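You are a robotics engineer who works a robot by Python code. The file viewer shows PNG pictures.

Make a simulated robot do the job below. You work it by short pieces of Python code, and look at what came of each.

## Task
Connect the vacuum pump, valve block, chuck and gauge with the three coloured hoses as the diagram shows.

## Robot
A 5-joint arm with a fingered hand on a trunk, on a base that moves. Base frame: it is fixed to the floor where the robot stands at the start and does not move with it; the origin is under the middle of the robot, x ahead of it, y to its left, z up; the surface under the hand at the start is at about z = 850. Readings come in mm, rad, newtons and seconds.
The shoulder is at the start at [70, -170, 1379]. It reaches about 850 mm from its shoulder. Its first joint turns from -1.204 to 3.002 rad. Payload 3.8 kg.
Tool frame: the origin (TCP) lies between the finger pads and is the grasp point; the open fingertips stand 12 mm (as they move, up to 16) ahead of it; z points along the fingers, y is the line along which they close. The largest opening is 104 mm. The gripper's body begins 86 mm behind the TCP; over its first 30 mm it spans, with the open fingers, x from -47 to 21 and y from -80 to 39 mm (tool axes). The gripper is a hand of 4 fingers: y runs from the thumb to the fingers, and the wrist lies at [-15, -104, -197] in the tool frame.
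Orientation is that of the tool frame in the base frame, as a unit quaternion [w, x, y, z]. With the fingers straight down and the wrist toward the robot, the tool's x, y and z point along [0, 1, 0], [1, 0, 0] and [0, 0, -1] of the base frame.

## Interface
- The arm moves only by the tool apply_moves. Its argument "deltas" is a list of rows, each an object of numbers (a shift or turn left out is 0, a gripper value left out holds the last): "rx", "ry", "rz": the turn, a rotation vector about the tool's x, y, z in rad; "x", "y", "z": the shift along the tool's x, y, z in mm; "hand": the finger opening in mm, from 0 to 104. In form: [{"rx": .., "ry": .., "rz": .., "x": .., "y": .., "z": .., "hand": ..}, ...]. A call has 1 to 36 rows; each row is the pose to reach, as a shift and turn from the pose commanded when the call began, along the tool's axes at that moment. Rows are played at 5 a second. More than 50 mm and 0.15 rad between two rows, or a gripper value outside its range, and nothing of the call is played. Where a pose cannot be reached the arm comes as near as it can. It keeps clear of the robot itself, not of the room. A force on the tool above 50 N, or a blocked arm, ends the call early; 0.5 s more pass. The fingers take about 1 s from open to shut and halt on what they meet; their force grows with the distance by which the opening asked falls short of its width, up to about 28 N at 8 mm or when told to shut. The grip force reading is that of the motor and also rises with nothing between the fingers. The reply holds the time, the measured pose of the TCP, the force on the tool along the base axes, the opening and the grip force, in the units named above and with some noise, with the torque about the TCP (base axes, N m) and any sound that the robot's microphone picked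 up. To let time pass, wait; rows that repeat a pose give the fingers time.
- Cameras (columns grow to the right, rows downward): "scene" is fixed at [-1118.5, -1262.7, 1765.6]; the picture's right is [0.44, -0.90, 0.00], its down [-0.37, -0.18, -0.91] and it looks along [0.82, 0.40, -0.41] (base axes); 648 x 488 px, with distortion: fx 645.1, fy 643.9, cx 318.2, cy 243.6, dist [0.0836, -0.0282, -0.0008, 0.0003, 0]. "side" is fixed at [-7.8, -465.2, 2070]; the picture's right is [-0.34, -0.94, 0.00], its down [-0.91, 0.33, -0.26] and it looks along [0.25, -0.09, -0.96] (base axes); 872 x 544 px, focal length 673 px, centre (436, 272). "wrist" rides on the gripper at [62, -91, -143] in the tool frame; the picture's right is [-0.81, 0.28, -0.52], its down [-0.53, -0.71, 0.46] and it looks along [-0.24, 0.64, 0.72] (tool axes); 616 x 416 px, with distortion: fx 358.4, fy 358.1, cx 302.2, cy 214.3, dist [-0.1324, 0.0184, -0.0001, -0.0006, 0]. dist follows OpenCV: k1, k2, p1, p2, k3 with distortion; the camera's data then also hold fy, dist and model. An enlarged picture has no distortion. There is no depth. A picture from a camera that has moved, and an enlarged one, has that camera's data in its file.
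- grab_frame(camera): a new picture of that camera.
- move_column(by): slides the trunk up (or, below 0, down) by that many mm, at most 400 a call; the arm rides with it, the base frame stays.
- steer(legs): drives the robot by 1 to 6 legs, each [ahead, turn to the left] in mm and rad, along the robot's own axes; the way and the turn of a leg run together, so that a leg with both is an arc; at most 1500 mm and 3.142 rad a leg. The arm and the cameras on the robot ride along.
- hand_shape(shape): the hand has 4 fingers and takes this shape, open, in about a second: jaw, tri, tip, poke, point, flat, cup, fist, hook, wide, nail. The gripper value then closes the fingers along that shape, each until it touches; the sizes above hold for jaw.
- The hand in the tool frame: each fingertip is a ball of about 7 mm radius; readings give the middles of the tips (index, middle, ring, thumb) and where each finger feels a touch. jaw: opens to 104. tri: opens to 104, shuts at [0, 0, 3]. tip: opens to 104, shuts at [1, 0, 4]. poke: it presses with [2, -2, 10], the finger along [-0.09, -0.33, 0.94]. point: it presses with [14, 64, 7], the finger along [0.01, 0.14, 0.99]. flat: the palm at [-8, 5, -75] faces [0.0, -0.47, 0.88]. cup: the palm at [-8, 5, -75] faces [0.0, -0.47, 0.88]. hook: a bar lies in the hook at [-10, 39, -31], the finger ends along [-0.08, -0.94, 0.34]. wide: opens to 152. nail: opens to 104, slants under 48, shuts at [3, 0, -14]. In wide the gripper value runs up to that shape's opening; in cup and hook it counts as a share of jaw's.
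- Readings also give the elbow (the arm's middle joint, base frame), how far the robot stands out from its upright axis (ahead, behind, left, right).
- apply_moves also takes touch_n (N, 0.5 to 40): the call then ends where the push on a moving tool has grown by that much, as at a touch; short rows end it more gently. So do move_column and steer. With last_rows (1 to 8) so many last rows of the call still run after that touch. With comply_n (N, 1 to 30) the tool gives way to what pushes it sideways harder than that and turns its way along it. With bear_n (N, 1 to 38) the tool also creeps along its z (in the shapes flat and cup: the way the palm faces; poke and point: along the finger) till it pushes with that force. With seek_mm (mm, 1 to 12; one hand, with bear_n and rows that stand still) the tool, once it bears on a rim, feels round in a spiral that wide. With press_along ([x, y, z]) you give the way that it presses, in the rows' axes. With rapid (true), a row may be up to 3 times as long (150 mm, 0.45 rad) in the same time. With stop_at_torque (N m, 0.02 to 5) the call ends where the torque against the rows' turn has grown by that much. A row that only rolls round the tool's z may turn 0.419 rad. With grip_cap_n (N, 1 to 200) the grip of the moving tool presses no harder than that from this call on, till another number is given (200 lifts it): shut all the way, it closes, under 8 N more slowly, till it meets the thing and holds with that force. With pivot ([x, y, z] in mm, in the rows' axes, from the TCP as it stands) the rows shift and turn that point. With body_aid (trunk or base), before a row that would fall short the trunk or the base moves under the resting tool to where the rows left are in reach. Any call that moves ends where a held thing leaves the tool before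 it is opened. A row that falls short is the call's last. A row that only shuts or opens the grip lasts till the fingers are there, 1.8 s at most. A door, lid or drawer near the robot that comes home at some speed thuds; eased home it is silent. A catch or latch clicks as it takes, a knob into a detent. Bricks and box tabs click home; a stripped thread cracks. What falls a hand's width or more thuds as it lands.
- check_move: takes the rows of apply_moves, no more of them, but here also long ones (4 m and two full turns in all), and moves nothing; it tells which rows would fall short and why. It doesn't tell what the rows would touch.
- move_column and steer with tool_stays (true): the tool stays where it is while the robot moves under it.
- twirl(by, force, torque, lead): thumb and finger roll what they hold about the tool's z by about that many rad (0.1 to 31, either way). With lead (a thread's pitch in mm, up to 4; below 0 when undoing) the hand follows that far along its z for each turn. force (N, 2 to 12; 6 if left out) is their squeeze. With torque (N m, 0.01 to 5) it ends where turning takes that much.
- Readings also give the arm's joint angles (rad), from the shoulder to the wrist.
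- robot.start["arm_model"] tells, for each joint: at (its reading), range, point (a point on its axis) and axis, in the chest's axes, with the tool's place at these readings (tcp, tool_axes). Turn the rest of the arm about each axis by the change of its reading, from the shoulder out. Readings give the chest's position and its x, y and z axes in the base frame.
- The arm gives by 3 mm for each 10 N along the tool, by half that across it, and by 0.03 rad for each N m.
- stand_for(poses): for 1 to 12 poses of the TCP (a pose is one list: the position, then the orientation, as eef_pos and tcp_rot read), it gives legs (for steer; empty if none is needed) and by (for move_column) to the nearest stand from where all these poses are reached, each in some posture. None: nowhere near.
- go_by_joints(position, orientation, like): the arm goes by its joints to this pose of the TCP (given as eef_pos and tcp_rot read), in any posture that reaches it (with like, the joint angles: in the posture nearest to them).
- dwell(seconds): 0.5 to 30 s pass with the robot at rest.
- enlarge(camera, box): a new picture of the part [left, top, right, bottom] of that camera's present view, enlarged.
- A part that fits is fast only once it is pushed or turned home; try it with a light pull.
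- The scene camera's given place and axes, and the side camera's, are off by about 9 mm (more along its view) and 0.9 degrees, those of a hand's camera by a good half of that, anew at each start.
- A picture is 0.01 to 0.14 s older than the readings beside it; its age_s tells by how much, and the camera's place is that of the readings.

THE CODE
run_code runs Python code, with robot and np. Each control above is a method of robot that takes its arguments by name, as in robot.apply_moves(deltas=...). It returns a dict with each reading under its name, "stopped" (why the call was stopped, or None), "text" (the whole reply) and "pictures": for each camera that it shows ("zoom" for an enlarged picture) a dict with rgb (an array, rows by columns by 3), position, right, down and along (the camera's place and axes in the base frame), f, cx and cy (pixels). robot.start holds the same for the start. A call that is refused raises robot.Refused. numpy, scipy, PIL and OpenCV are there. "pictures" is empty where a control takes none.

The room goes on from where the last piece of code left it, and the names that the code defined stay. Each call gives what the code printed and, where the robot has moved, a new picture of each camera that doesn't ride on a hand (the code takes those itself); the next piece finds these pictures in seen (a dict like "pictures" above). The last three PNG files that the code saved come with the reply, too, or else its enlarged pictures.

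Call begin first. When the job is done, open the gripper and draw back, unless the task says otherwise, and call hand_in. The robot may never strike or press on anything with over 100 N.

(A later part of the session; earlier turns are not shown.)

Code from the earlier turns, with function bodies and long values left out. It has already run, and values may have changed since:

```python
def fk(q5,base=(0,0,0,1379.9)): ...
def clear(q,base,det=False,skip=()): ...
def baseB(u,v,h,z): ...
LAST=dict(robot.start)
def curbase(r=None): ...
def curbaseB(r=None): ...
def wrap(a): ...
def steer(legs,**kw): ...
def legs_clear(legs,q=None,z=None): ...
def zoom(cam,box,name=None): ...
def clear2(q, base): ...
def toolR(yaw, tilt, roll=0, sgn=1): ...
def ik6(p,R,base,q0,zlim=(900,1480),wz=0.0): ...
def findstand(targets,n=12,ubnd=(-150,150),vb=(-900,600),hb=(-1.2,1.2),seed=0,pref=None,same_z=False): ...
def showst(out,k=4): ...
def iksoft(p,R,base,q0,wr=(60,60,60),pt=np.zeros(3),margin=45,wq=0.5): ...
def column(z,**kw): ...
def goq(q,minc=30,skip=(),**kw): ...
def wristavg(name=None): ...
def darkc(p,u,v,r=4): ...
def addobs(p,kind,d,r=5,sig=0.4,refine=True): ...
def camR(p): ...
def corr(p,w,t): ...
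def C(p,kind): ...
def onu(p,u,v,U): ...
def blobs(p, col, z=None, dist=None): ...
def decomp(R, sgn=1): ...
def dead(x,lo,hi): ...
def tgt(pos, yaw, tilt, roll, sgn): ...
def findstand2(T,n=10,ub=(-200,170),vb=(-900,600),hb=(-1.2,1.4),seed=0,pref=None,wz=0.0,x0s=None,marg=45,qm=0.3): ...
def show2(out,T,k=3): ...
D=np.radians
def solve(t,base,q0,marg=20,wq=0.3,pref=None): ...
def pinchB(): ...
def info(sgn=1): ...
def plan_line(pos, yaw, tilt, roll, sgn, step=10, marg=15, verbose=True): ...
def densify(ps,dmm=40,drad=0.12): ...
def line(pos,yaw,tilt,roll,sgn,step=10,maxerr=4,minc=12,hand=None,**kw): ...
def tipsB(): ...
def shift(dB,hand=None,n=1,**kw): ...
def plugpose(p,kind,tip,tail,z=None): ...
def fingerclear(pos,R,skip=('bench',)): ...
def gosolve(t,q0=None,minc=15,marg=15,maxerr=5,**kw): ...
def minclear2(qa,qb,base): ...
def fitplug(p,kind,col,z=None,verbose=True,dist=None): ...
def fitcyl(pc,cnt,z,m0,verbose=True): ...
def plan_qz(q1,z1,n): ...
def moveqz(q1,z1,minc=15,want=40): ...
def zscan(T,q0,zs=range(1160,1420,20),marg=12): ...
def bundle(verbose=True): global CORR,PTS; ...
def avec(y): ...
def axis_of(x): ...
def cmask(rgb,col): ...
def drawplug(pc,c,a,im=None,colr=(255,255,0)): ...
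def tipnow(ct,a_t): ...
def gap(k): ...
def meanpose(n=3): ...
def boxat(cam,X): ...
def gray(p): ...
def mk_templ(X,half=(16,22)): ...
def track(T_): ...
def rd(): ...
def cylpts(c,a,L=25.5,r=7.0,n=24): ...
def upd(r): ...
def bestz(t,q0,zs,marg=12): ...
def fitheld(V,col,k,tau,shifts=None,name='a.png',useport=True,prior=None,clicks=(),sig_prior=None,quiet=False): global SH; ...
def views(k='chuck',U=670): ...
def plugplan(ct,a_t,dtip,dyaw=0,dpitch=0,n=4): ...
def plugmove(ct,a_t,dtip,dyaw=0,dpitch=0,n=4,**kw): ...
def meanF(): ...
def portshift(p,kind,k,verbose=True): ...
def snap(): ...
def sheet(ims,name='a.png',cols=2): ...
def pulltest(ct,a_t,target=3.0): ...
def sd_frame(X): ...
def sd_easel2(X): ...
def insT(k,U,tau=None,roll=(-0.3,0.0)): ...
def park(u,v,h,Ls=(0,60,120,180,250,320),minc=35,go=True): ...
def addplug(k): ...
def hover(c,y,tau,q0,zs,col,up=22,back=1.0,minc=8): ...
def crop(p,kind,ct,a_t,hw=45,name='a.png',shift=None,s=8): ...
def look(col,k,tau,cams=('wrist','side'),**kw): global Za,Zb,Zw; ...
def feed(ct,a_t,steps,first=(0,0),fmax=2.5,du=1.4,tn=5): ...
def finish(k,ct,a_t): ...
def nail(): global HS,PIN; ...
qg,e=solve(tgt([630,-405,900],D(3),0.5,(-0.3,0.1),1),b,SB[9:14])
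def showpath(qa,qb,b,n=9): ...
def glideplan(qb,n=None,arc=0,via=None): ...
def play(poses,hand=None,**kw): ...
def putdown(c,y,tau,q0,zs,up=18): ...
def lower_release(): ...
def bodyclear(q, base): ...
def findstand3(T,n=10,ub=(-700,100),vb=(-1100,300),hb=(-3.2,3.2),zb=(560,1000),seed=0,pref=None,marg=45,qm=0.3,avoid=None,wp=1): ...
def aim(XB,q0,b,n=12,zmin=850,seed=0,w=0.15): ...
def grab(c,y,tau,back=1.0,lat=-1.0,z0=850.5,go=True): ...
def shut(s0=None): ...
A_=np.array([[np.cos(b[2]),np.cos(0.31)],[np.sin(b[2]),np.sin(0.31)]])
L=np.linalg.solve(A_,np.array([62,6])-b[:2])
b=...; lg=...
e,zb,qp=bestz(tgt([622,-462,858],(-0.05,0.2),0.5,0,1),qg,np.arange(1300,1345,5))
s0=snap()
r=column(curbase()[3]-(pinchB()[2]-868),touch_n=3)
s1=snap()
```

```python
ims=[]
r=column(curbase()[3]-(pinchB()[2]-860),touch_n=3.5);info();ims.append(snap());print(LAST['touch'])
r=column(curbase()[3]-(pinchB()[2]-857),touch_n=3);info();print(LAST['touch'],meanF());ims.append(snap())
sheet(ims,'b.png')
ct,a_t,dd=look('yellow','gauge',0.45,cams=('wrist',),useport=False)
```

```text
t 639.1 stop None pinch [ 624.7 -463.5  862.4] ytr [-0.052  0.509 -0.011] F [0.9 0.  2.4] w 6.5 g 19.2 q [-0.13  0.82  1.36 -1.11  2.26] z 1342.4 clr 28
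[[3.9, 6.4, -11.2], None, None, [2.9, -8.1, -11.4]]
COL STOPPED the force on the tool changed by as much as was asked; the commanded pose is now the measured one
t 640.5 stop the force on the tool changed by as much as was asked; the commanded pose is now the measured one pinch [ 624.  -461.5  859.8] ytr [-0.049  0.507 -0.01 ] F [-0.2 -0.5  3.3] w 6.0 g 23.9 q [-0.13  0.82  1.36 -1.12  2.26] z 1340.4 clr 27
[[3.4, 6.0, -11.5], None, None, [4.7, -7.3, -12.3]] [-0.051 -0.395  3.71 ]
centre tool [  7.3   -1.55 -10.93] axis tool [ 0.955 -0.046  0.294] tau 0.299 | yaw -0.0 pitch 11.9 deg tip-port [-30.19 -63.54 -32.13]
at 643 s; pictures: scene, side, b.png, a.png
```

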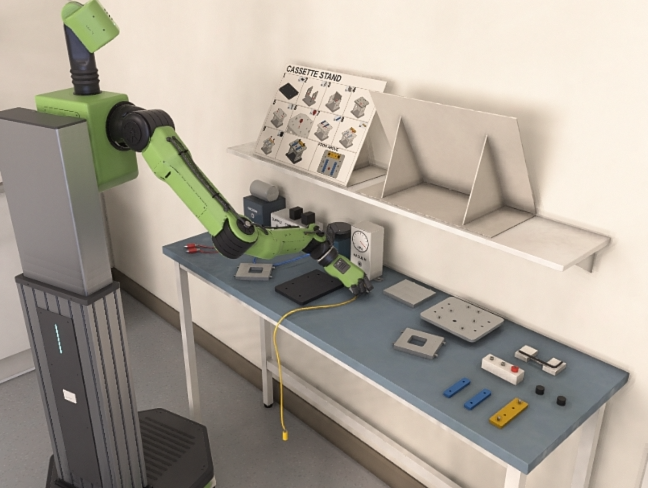

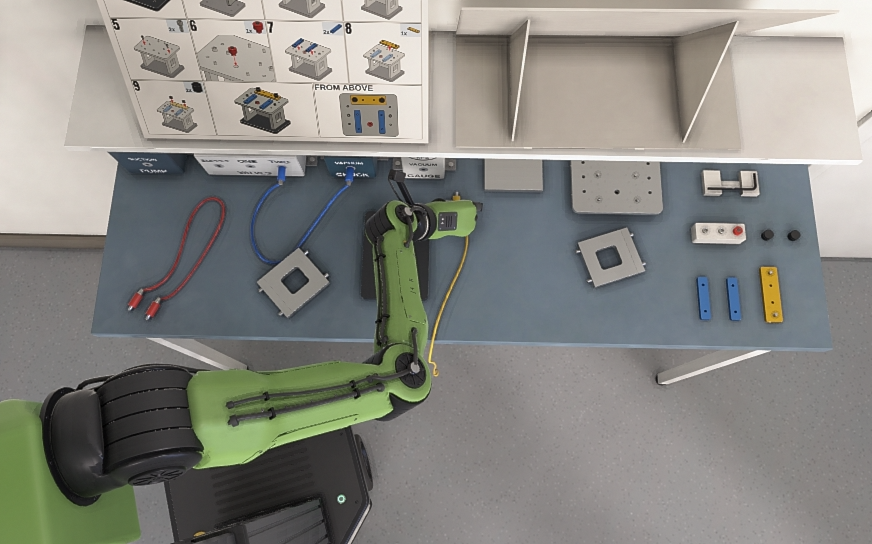

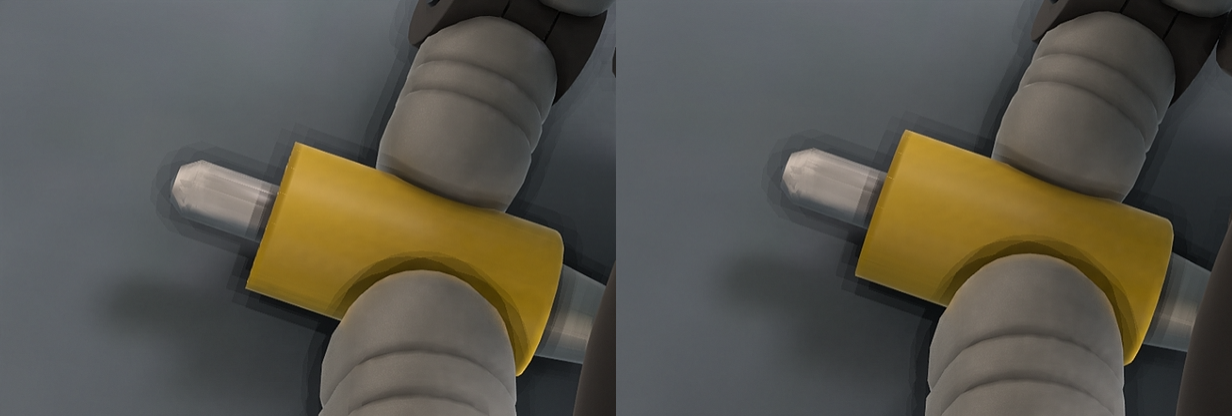

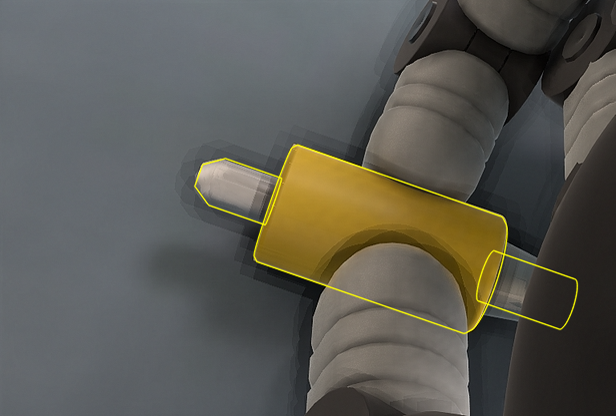

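```python
print(LAST['fingertips'])
upd(robot.apply_moves(deltas=[{'hand':0}]*4,grip_cap_n=9));print(meanF());info();s0=snap()
r=column(curbase()[3]-2,touch_n=2.5);print(meanF());info();print(LAST['fingertips'],LAST['touch']);s1=snap()
sheet([s0,s1],'b.png')
ct,a_t,dd=look('yellow','gauge',0.45,cams=('wrist',),useport=False)
```

```text
[[4.0, 10.0, -13.1], [-7.8, -2.1, -59.1], [-25.0, -4.5, -66.8], [3.4, -12.0, -16.3]]
[ 0.005 -0.095  2.74 ]
t 644.5 stop None pinch [ 624.  -461.8  859.6] ytr [-0.049  0.508 -0.01 ] F [ 1.1 -0.8  2.1] w 6.0 g 8.6 q [-0.13  0.82  1.36 -1.12  2.26] z 1340.4 clr 27
COL STOPPED the force on the tool changed by as much as was asked; the commanded pose is now the measured one
[ 0.355 -0.334  2.78 ]
t 646.5 stop None pinch [ 624.  -461.6  859.5] ytr [-0.049  0.508 -0.01 ] F [-0.4 -0.5  2.6] w 6.0 g 9.4 q [-0.13  0.82  1.36 -1.12  2.26] z 1340.4 clr 27
[[3.9, 8.7, -13.0], [-7.8, -2.1, -59.1], [-25.0, -4.5, -66.8], [2.4, -13.0, -14.8]] [[2.6, 4.5, -11.7], None, None, [1.6, -7.9, -12.2]]
centre tool [  6.71  -2.61 -10.74] axis tool [ 0.885 -0.034  0.464] tau 0.483 | yaw -0.9 pitch 1.5 deg tip-port [-30.12 -62.81 -36.86]
at 647 s; pictures: scene, side, b.png, a.png
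```

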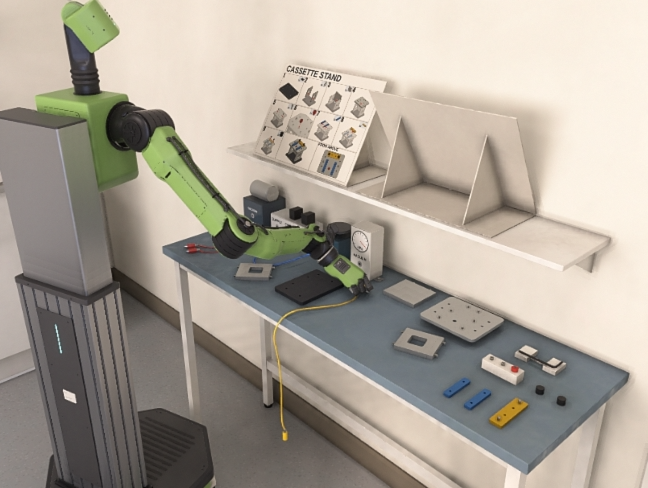

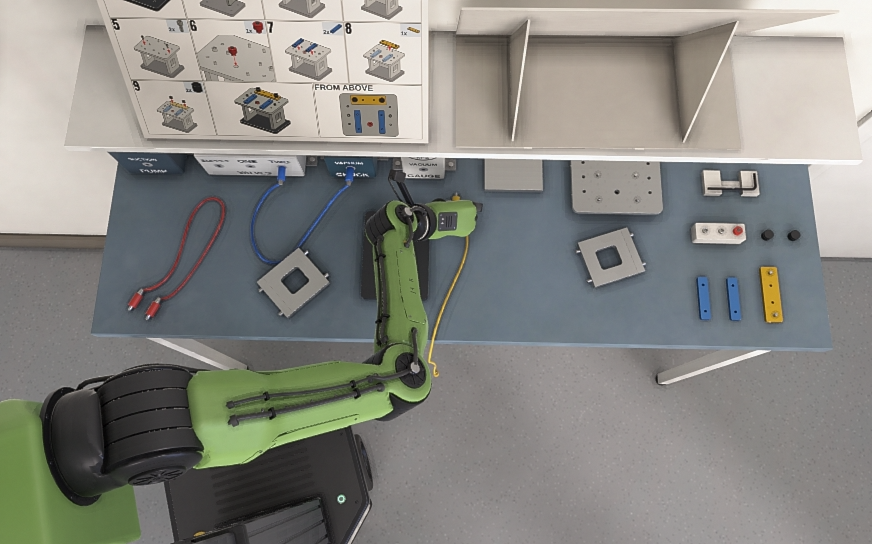

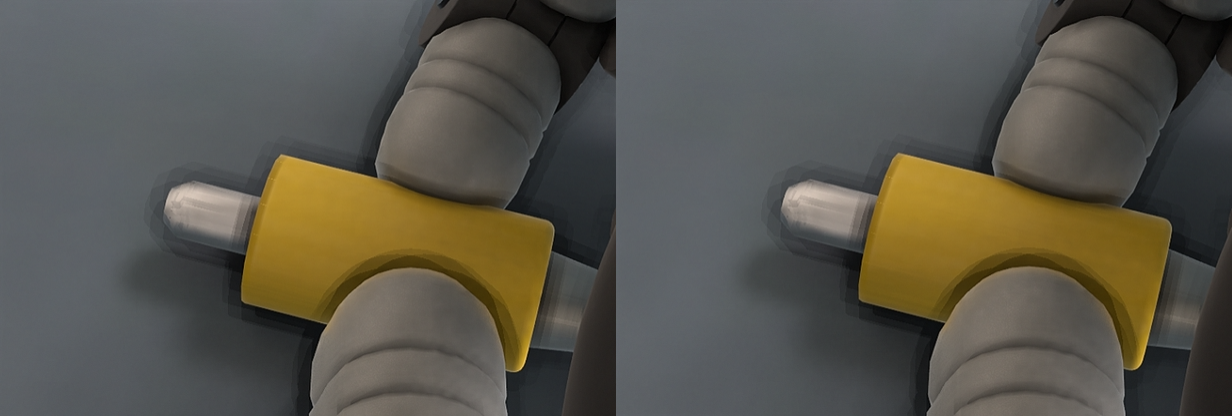

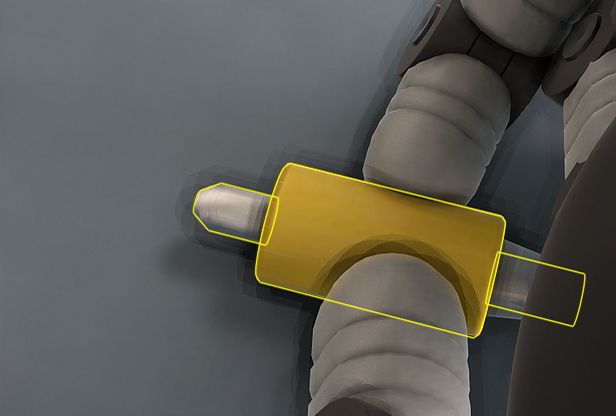

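```python
upd(robot.apply_moves(deltas=[{'hand':0}]*4,grip_cap_n=3));print(meanF());info();print(LAST['fingertips'],LAST['touch']);s0=snap()
r=column(curbase()[3]-2.5,touch_n=4);print(meanF());info();print(LAST['fingertips'],LAST['touch'],tipsB().round(1));s1=snap()
sheet([s0,s1],'b.png')
```

```text
[ 0.333 -0.611  3.38 ]
t 648.9 stop None pinch [ 623.9 -461.6  859.6] ytr [-0.049  0.508 -0.01 ] F [-0.7  0.6  2.6] w 6.9 g 2.7 q [-0.13  0.82  1.36 -1.12  2.26] z 1340.4 clr 26
[[3.7, 9.9, -12.9], [-7.8, -4.0, -54.1], [-24.8, -5.8, -61.1], [1.9, -13.0, -15.1]] [[3.6, 5.0, -11.7], None, None, [2.6, -7.4, -13.5]]
COL STOPPED the force on the tool changed by as much as was asked; the commanded pose is now the measured one
[-0.149 -0.862  4.48 ]
t 650.5 stop None pinch [ 624.2 -461.5  859.2] ytr [-0.049  0.508 -0.01 ] F [-0.4 -0.9  4.6] w 7.1 g 3.1 q [-0.13  0.81  1.35 -1.12  2.26] z 1340.4 clr 26
[[3.7, 9.9, -12.9], [-7.8, -4.0, -54.1], [-24.8, -5.8, -61.1], [1.9, -13.0, -15.1]] [[2.4, 5.4, -10.6], None, None, [1.6, -7.8, -14.0]] [[ 625.4 -471.5  858.6]
 [ 623.8 -448.5  859.4]]
at 651 s; pictures: scene, side, b.png
```

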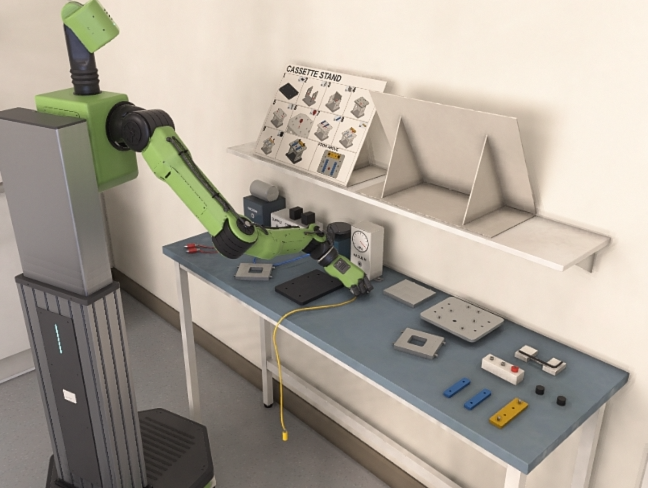

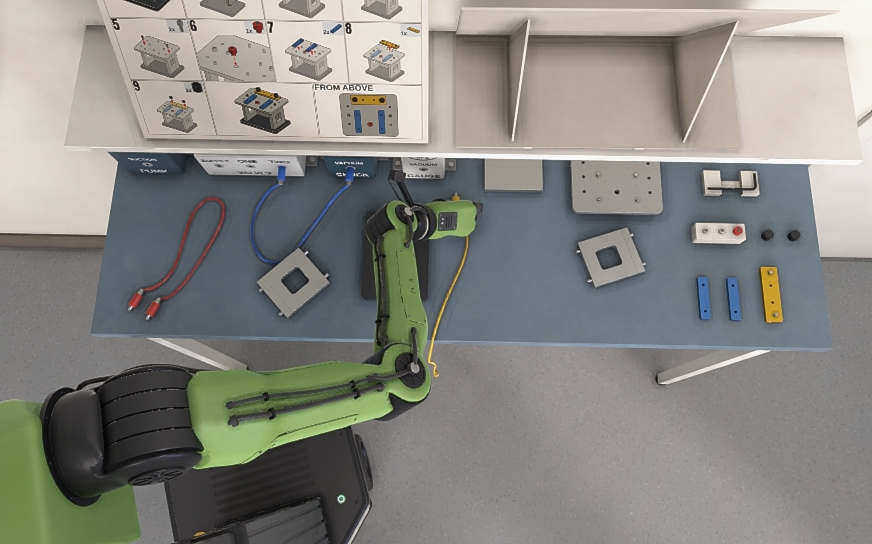

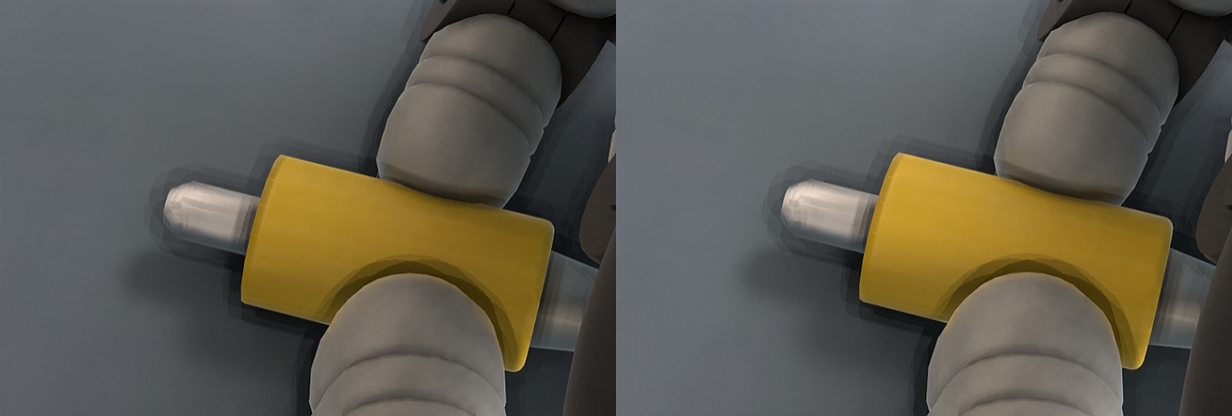

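```python
upd(robot.move_column(by=-1.5));print(meanF());info();print(LAST['fingertips'],LAST['touch'],tipsB().round(1));s0=snap()
upd(robot.apply_moves(deltas=[{'hand':0}]*4,grip_cap_n=10));upd(robot.dwell(seconds=0.6));info()
column(curbase()[3]+7);s1=snap()
for cap in (16,24):
    upd(robot.apply_moves(deltas=[{'hand':0}]*4,grip_cap_n=cap));upd(robot.dwell(seconds=0.7))
info();print(LAST['fingertips'],LAST['touch']);sheet([s0,s1,snap()],'b.png')
ct,a_t,dd=look('yellow','gauge',0.48,cams=('wrist',),useport=False)
```

```text
[-0.378 -1.487  5.66 ]
t 651.6 stop None pinch [ 624.3 -461.8  860.7] ytr [-0.052  0.507 -0.012] F [ 0.3 -1.3  6.6] w 7.2 g 2.7 q [-0.13  0.81  1.35 -1.12  2.26] z 1340.4 clr 26
[[3.7, 9.9, -12.9], [-7.8, -4.0, -54.1], [-24.8, -5.8, -61.1], [1.9, -13.0, -15.1]] [[2.6, 5.3, -12.1], None, None, [1.6, -8.0, -14.0]] [[ 625.5 -471.8  860. ]
 [ 624.  -448.8  860.8]]
t 653.1 stop None pinch [ 624.3 -461.6  860.8] ytr [-0.05   0.507 -0.012] F [ 0.9 -1.   6.9] w 6.7 g 10.0 q [-0.13  0.81  1.35 -1.11  2.26] z 1340.4 clr 26
t 657.2 stop None pinch [ 625.7 -464.4  863.5] ytr [-0.052  0.507 -0.014] F [-0.2  0.   0.2] w 6.2 g 10.6 q [-0.13  0.82  1.36 -1.12  2.26] z 1344.2 clr 31
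[[4.3, 9.5, -12.8], [-8.0, -1.3, -58.7], [-25.4, -3.7, -64.8], [2.0, -13.3, -14.8]] [[5.0, 5.0, -9.6], None, None, [3.2, -8.2, -10.5]]
centre tool [  4.53  -4.9  -10.45] axis tool [ 0.894 -0.081  0.442] tau 0.459 | yaw 1.7 pitch 2.7 deg tip-port [-30.01 -62.29 -33.74]
at 658 s; pictures: scene, side, b.png, a.png
```

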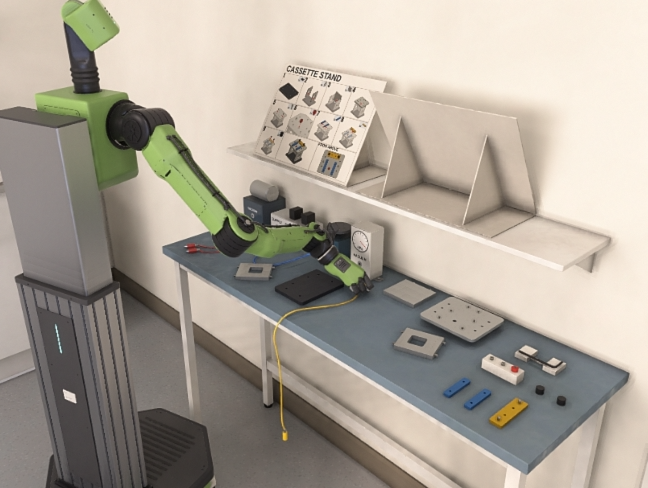

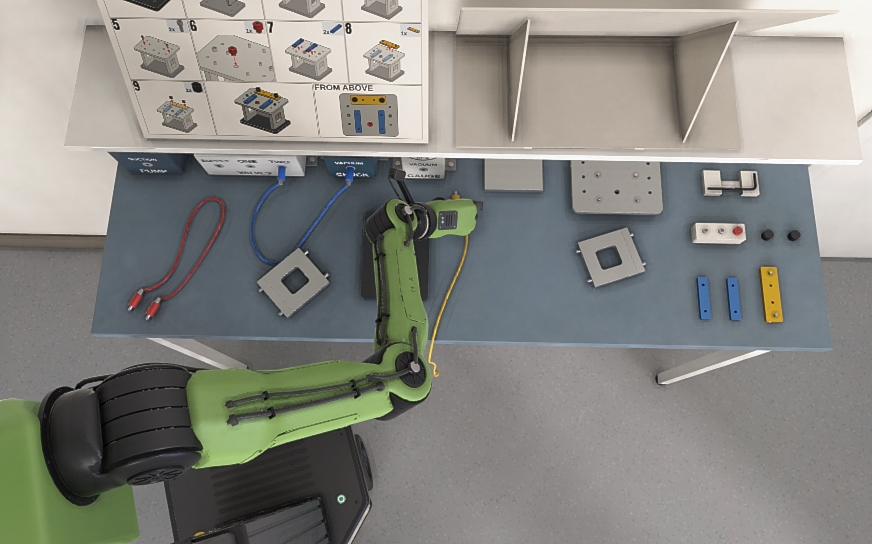

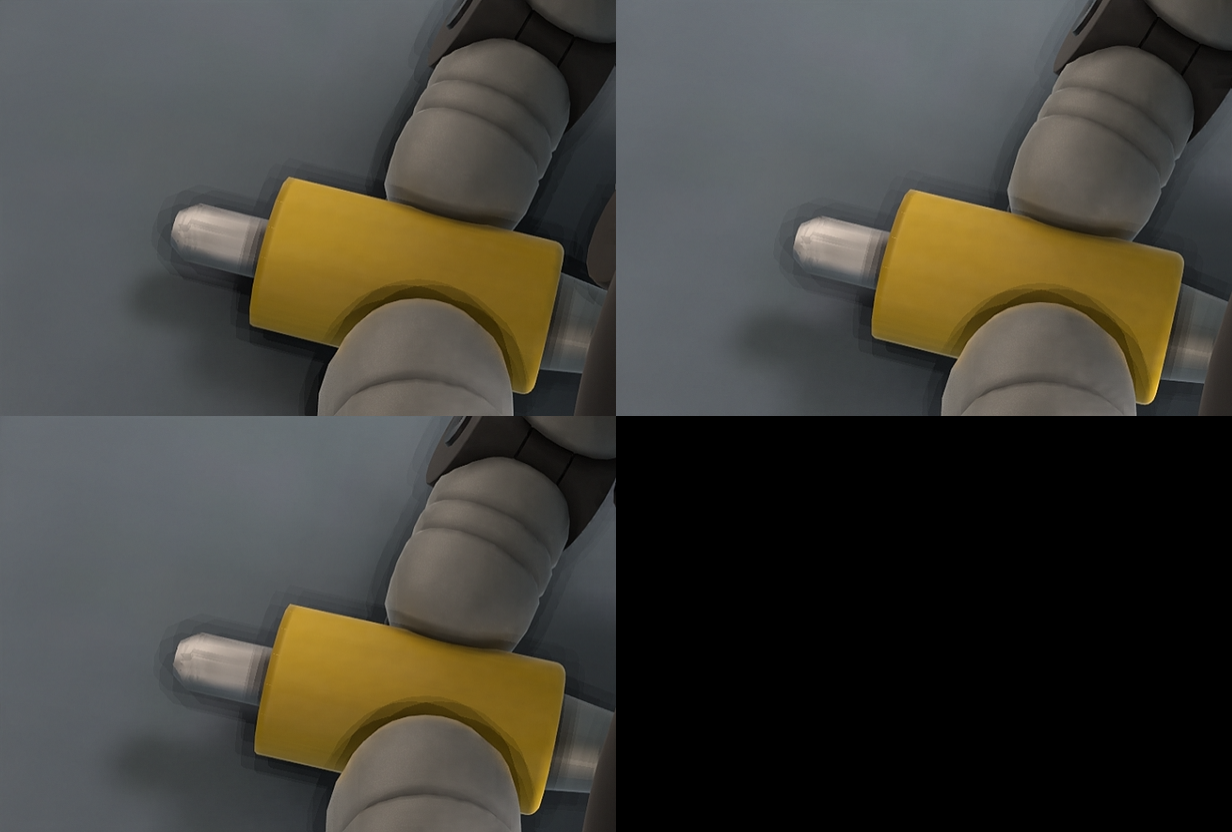

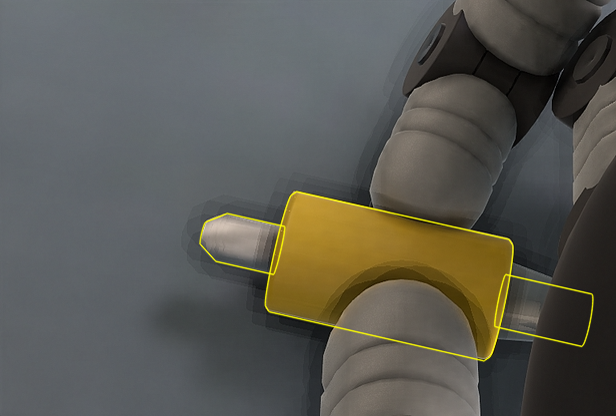

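```python
r=column(curbase()[3]-6,touch_n=2.5);print(meanF());info()
upd(robot.apply_moves(deltas=[{'hand':10}]*2,grip_cap_n=10));print(meanF());info();print(LAST['fingertips'],LAST['touch']);s0=snap()
F=meanF()
if F[2]<2.5: column(curbase()[3]-2.5,touch_n=3);print(meanF());info();print(LAST['fingertips'],LAST['touch'])
s1=snap();sheet([s0,s1],'b.png')
```

```text
COL STOPPED the force on the tool changed by as much as was asked; the commanded pose is now the measured one
[-0.029  0.214  1.13 ]
t 659.5 stop None pinch [ 626.5 -463.3  860.2] ytr [-0.05   0.509 -0.012] F [0.  0.2 1.3] w 6.1 g 10.5 q [-0.13  0.82  1.36 -1.12  2.26] z 1341.2 clr 28
[-0.008 -0.035  0.46 ]
t 660.8 stop None pinch [ 626.6 -463.5  860. ] ytr [-0.05   0.509 -0.012] F [-0.2 -0.6  1.1] w 10.5 g 0.0 q [-0.13  0.82  1.35 -1.12  2.26] z 1341.2 clr 28
[[3.6, 12.8, -13.1], [-8.0, -1.3, -58.7], [-25.4, -3.7, -64.8], [2.0, -15.7, -14.1]] [None, None, None, [1.8, -8.2, -13.4]]
[ 0.085 -0.053  1.88 ]
t 662.6 stop None pinch [ 626.  -463.5  859.2] ytr [-0.053  0.506 -0.009] F [0.9 0.  1.8] w 10.4 g 0.0 q [-0.13  0.81  1.35 -1.11  2.26] z 1341.3 clr 26
[[3.6, 12.8, -13.1], [-8.0, -1.3, -58.7], [-25.4, -3.7, -64.8], [2.0, -15.7, -14.1]] [[3.1, 6.2, -12.8], None, None, [-1.3, -14.4, -9.5]]
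at 663 s; pictures: scene, side, b.png
```

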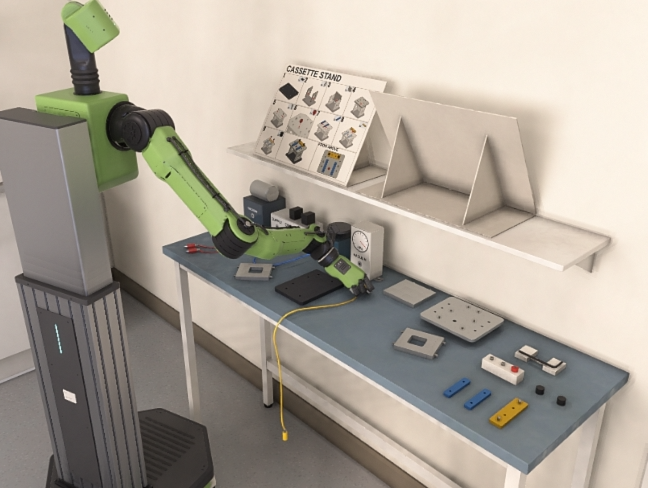

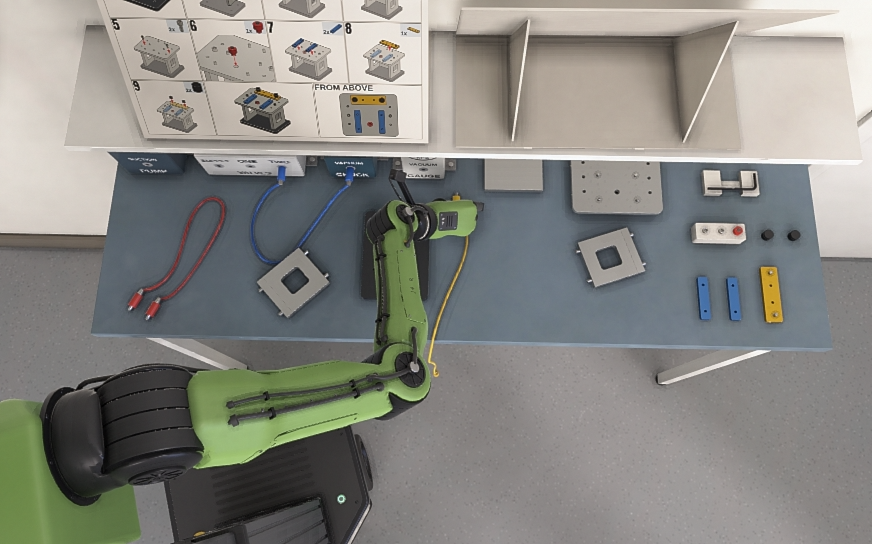

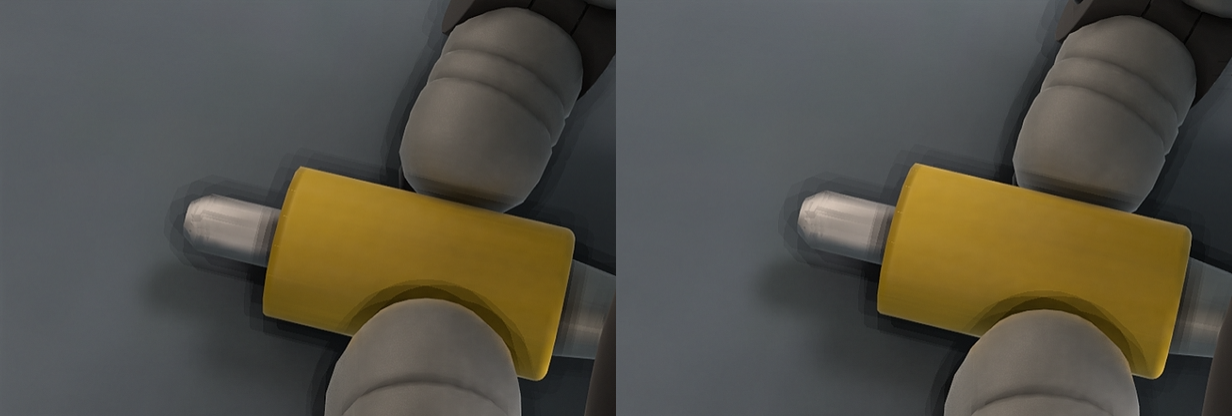

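```python
upd(robot.move_column(by=-1.0));print(meanF(),LAST['touch'])
shut()
ct,a_t,dd=look('yellow','gauge',0.5,cams=('wrist',),useport=False,name='b.png')
```

```text
[-0.49  -1.391  5.66 ] [[-0.7, 11.3, -8.4], None, None, [-0.9, -14.1, -9.9]]
t 665.8 stop None pinch [ 626.9 -463.   858. ] ytr [-0.048  0.506 -0.007] F [-0.2 -1.4  3.7] w 7.8 g 9.6 q [-0.12  0.81  1.34 -1.11  2.25] z 1341.8 clr 26
[[3.3, 10.1, -14.0], [-7.2, -3.6, -58.0], [-25.2, -3.6, -65.2], [2.9, -12.1, -14.7]] [[3.5, 5.3, -13.4], None, None, [2.6, -9.0, -14.5]]
t 670.1 stop None pinch [ 626.  -463.5  863.9] ytr [-0.052  0.509 -0.011] F [-0.7 -0.4 -0.4] w 7.1 g 11.0 q [-0.13  0.82  1.35 -1.11  2.26] z 1344.0 clr 31
[[3.1, 9.9, -13.4], [-8.1, -3.5, -59.7], [-24.9, -5.0, -65.9], [3.0, -12.9, -14.6]] [[3.3, 5.5, -13.0], None, None, [1.8, -7.7, -14.1]]
centre tool [  4.94  -2.85 -11.57] axis tool [ 0.837 -0.018  0.547] tau 0.579 | yaw -1.9 pitch -4.0 deg tip-port [-30.06 -64.86 -34.7 ]
at 671 s; pictures: scene, side, a.png, b.png
```

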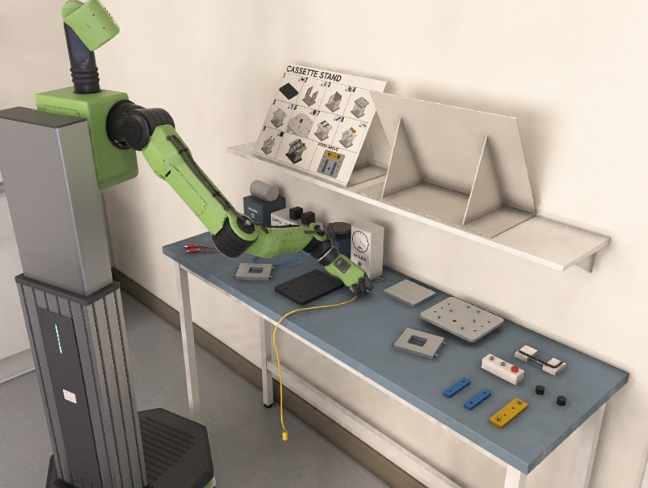

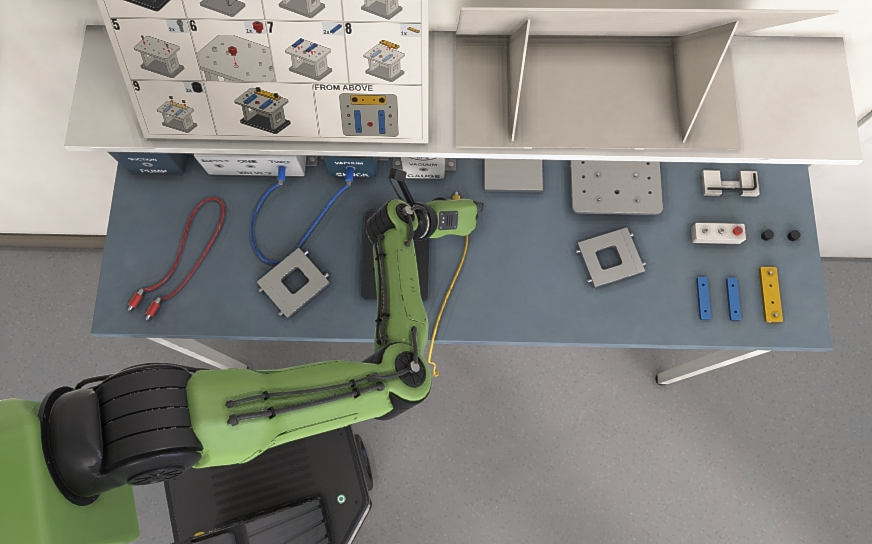

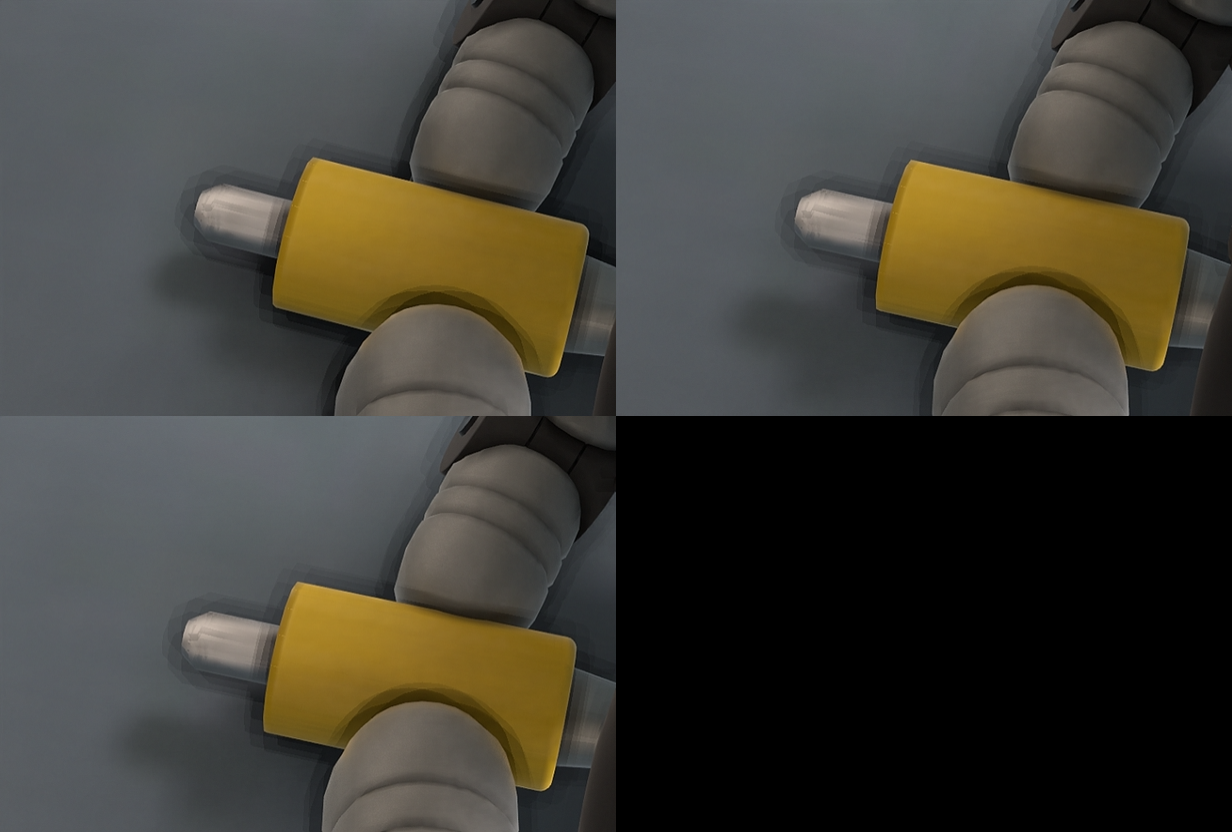

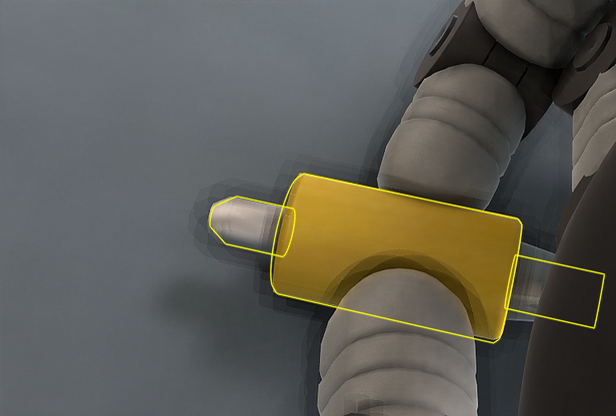

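```python
for U_ in (643,666):
    print([(z,)+tuple(np.round([e,np.array(decomp(fk(q,baseB(*curbaseB()[:3],z))[1]))[2],clear2(q,baseB(*curbaseB()[:3],z)).min()],2)) for z in (1300,1320,1340,1360,1380) for q,e in [solve(insT('gauge',U_,0.54,(-0.3,0.1)),baseB(*curbaseB()[:3],z),qg)]])
column(curbase()[3]+20);info()
```

```text
[(1300, np.float64(0.0), np.float64(-0.03), np.float64(56.22)), (1320, np.float64(0.0), np.float64(-0.0), np.float64(53.94)), (1340, np.float64(0.0), np.float64(0.03), np.float64(51.91)), (1360, np.float64(0.0), np.float64(0.06), np.float64(50.16)), (1380, np.float64(0.0), np.float64(0.09), np.float64(48.67))]
[(1300, np.float64(0.0), np.float64(-0.01), np.float64(34.39)), (1320, np.float64(0.0), np.float64(0.02), np.float64(34.39)), (1340, np.float64(0.0), np.float64(0.04), np.float64(34.39)), (1360, np.float64(0.0), np.float64(0.07), np.float64(34.39)), (1380, np.float64(0.0), np.float64(0.1), np.float64(33.15))]
t 671.6 stop None pinch [ 626.2 -463.6  883.8] ytr [-0.05   0.509 -0.014] F [-0.1 -0.5 -0.7] w 7.1 g 11.2 q [-0.13  0.82  1.36 -1.12  2.26] z 1362.8 clr 39
at 672 s; pictures: scene, side
```

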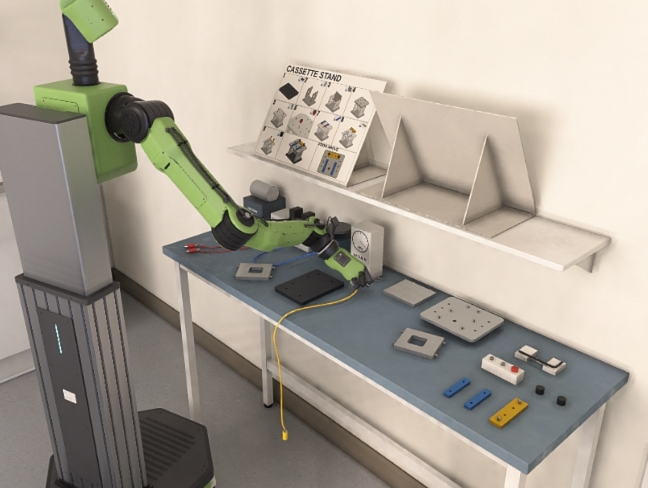

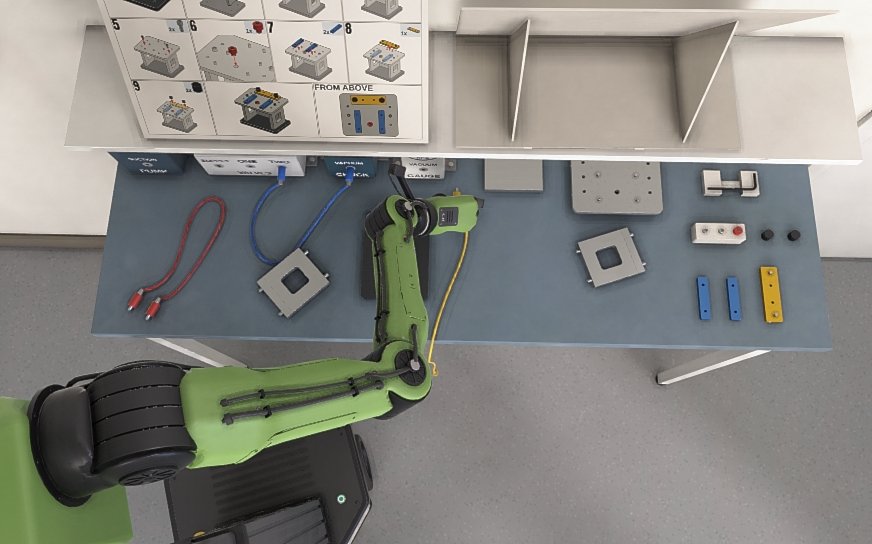

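```python
line([640,-398,930],-0.02,0.54,(-0.15,0.12),1)
column(curbase()[3]-(pinchB()[2]-896));info()
ct,a_t,dd=look('yellow','gauge',0.54,cams=('wrist','side'))
```

```text
plan n 9 err 0.0 clr 36 dq 0.03 end ytr [-0.02   0.54   0.014] q [-0.12  0.81  1.61 -1.33  2.26]
t 673.7 stop None pinch [ 640.3 -396.2  930.6] ytr [-0.022  0.539  0.019] F [-0.2  1.1 -0.5] w 7.1 g 11.1 q [-0.11  0.8   1.6  -1.33  2.26] z 1364.0 clr 36
t 674.6 stop None pinch [ 640.3 -396.3  895.4] ytr [-0.023  0.537  0.021] F [ 0.5 -0.5 -0.5] w 6.8 g 10.7 q [-0.11  0.8   1.6  -1.32  2.25] z 1330.0 clr 53
wrist port offset mm [0.5  0.35] score 0.37 px [ 94.3 158.1]
side port offset mm [0.34 0.29] score 0.36 px [447.7 236.4]
centre tool [  4.99  -1.86 -10.27] axis tool [ 0.873 -0.074  0.481] tau 0.504 | yaw 2.9 pitch 2.1 deg tip-port [-15.3    3.27  -1.43]
at 675 s; pictures: scene, side, a.png
```

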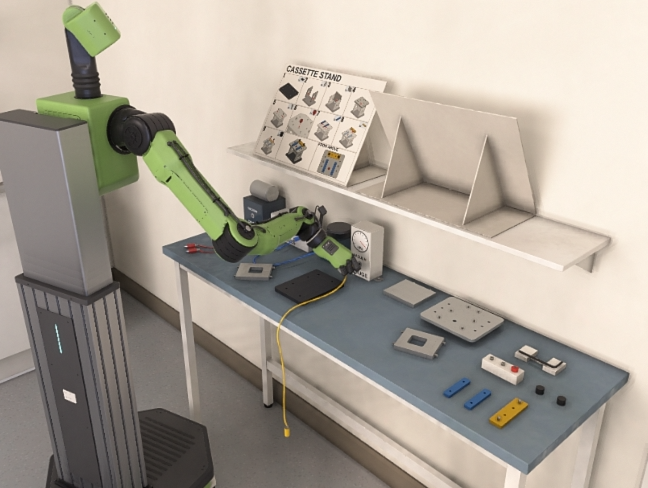

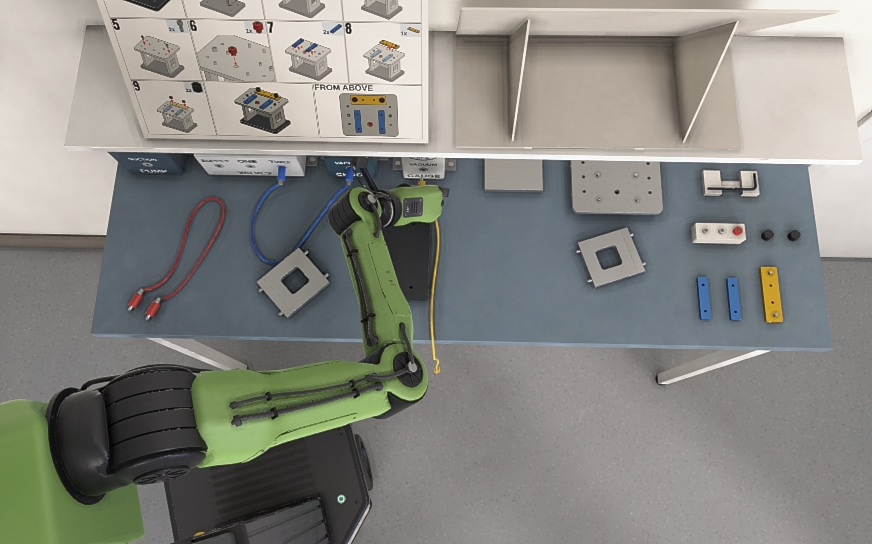

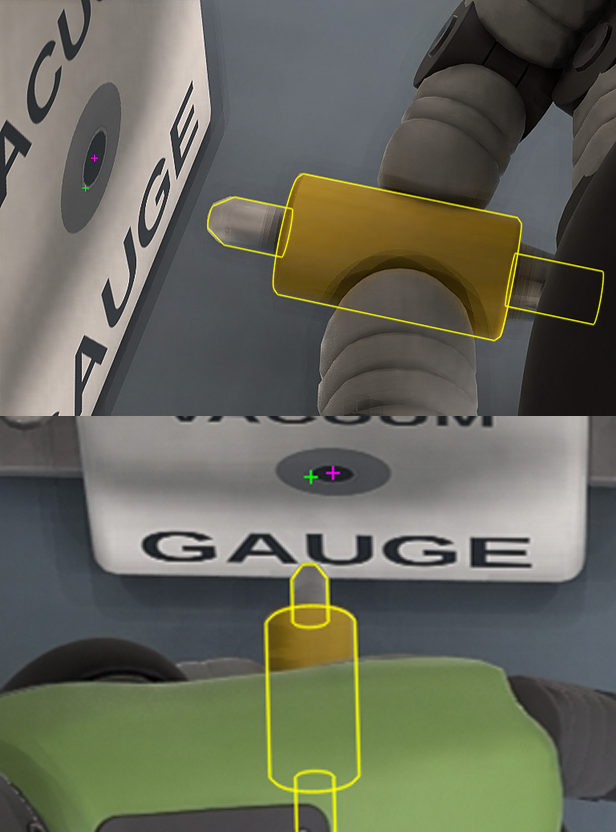

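```python
plugmove(ct,a_t,[7.5,-dd[1],-dd[2]],D(-2.2) if callable(D) else -2.2*D,D(-1.2) if callable(D) else -1.2*D,touch_n=3)
ct,a_t,dd=look('yellow','gauge',0.52,cams=('wrist','side'))
```

```text
asked [ 7.5  -3.27  1.43] read [ 6.79 -2.27  0.48] F [-1.6  1.2 -0.1] g 11.1 stop None []
wrist port offset mm [-0.09  0.18] score 0.24 px [135.9 189.1]
side port offset mm [0.3 0.3] score 0.36 px [447.5 236.4]
centre tool [  5.94  -1.43 -10.22] axis tool [ 0.877 -0.071  0.476] tau 0.497 | yaw 0.7 pitch 1.3 deg tip-port [-7.78  0.46 -0.28]
at 677 s; pictures: scene, side, a.png
```

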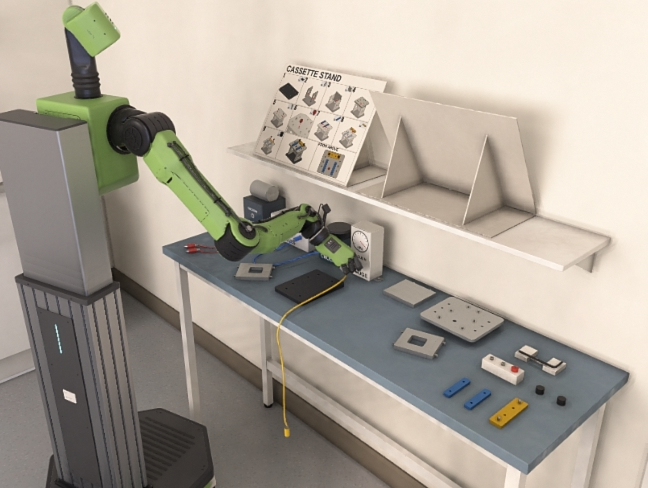

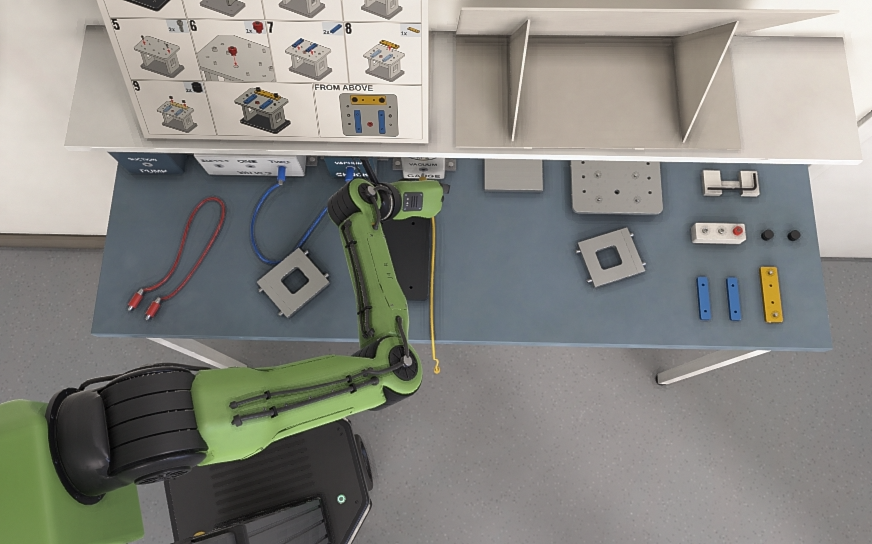

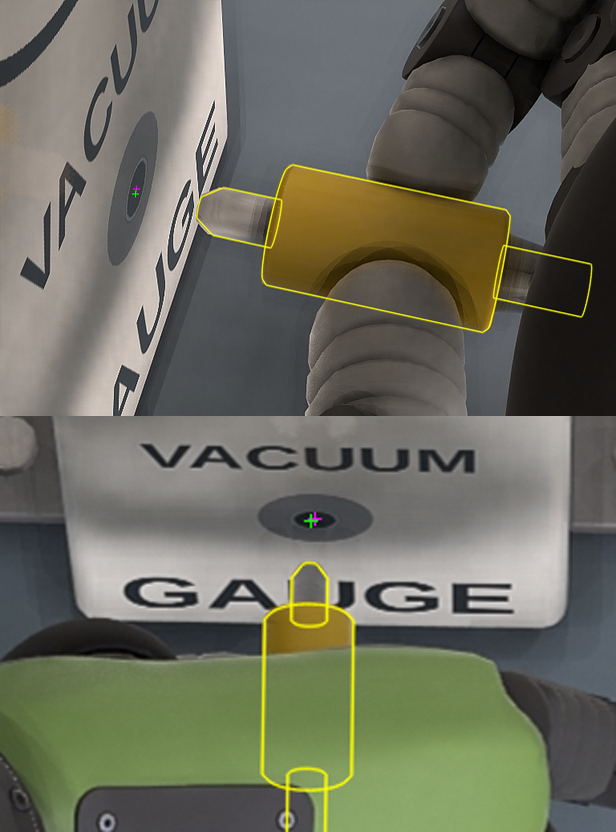

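```python
print(D)
dg=np.pi/180
plugmove(ct,a_t,[5.0,-dd[1],-dd[2]],-0.5*dg,-0.7*dg,touch_n=3)
FIXG={'side':np.array([0.32,0.3])}
ct,a_t,dd=look('yellow','gauge',0.5,cams=('wrist','side'),shifts=FIXG,prior=(ct,a_t),sig_prior=0.6)
```

```text
<ufunc 'radians'>
asked [ 5.   -0.46  0.28] read [ 5.52 -2.34 -0.27] F [ 0.1 -0.6 -0.6] g 10.9 stop None []
wrist port offset mm [ 1.38 -0.58] score 0.15 px [200.  219.6]
centre tool [  4.31  -2.15 -10.62] axis tool [ 0.875 -0.077  0.478] tau 0.500 | yaw 0.6 pitch 0.4 deg tip-port [-2.53 -1.19  0.53]
at 679 s; pictures: scene, side, a.png
```

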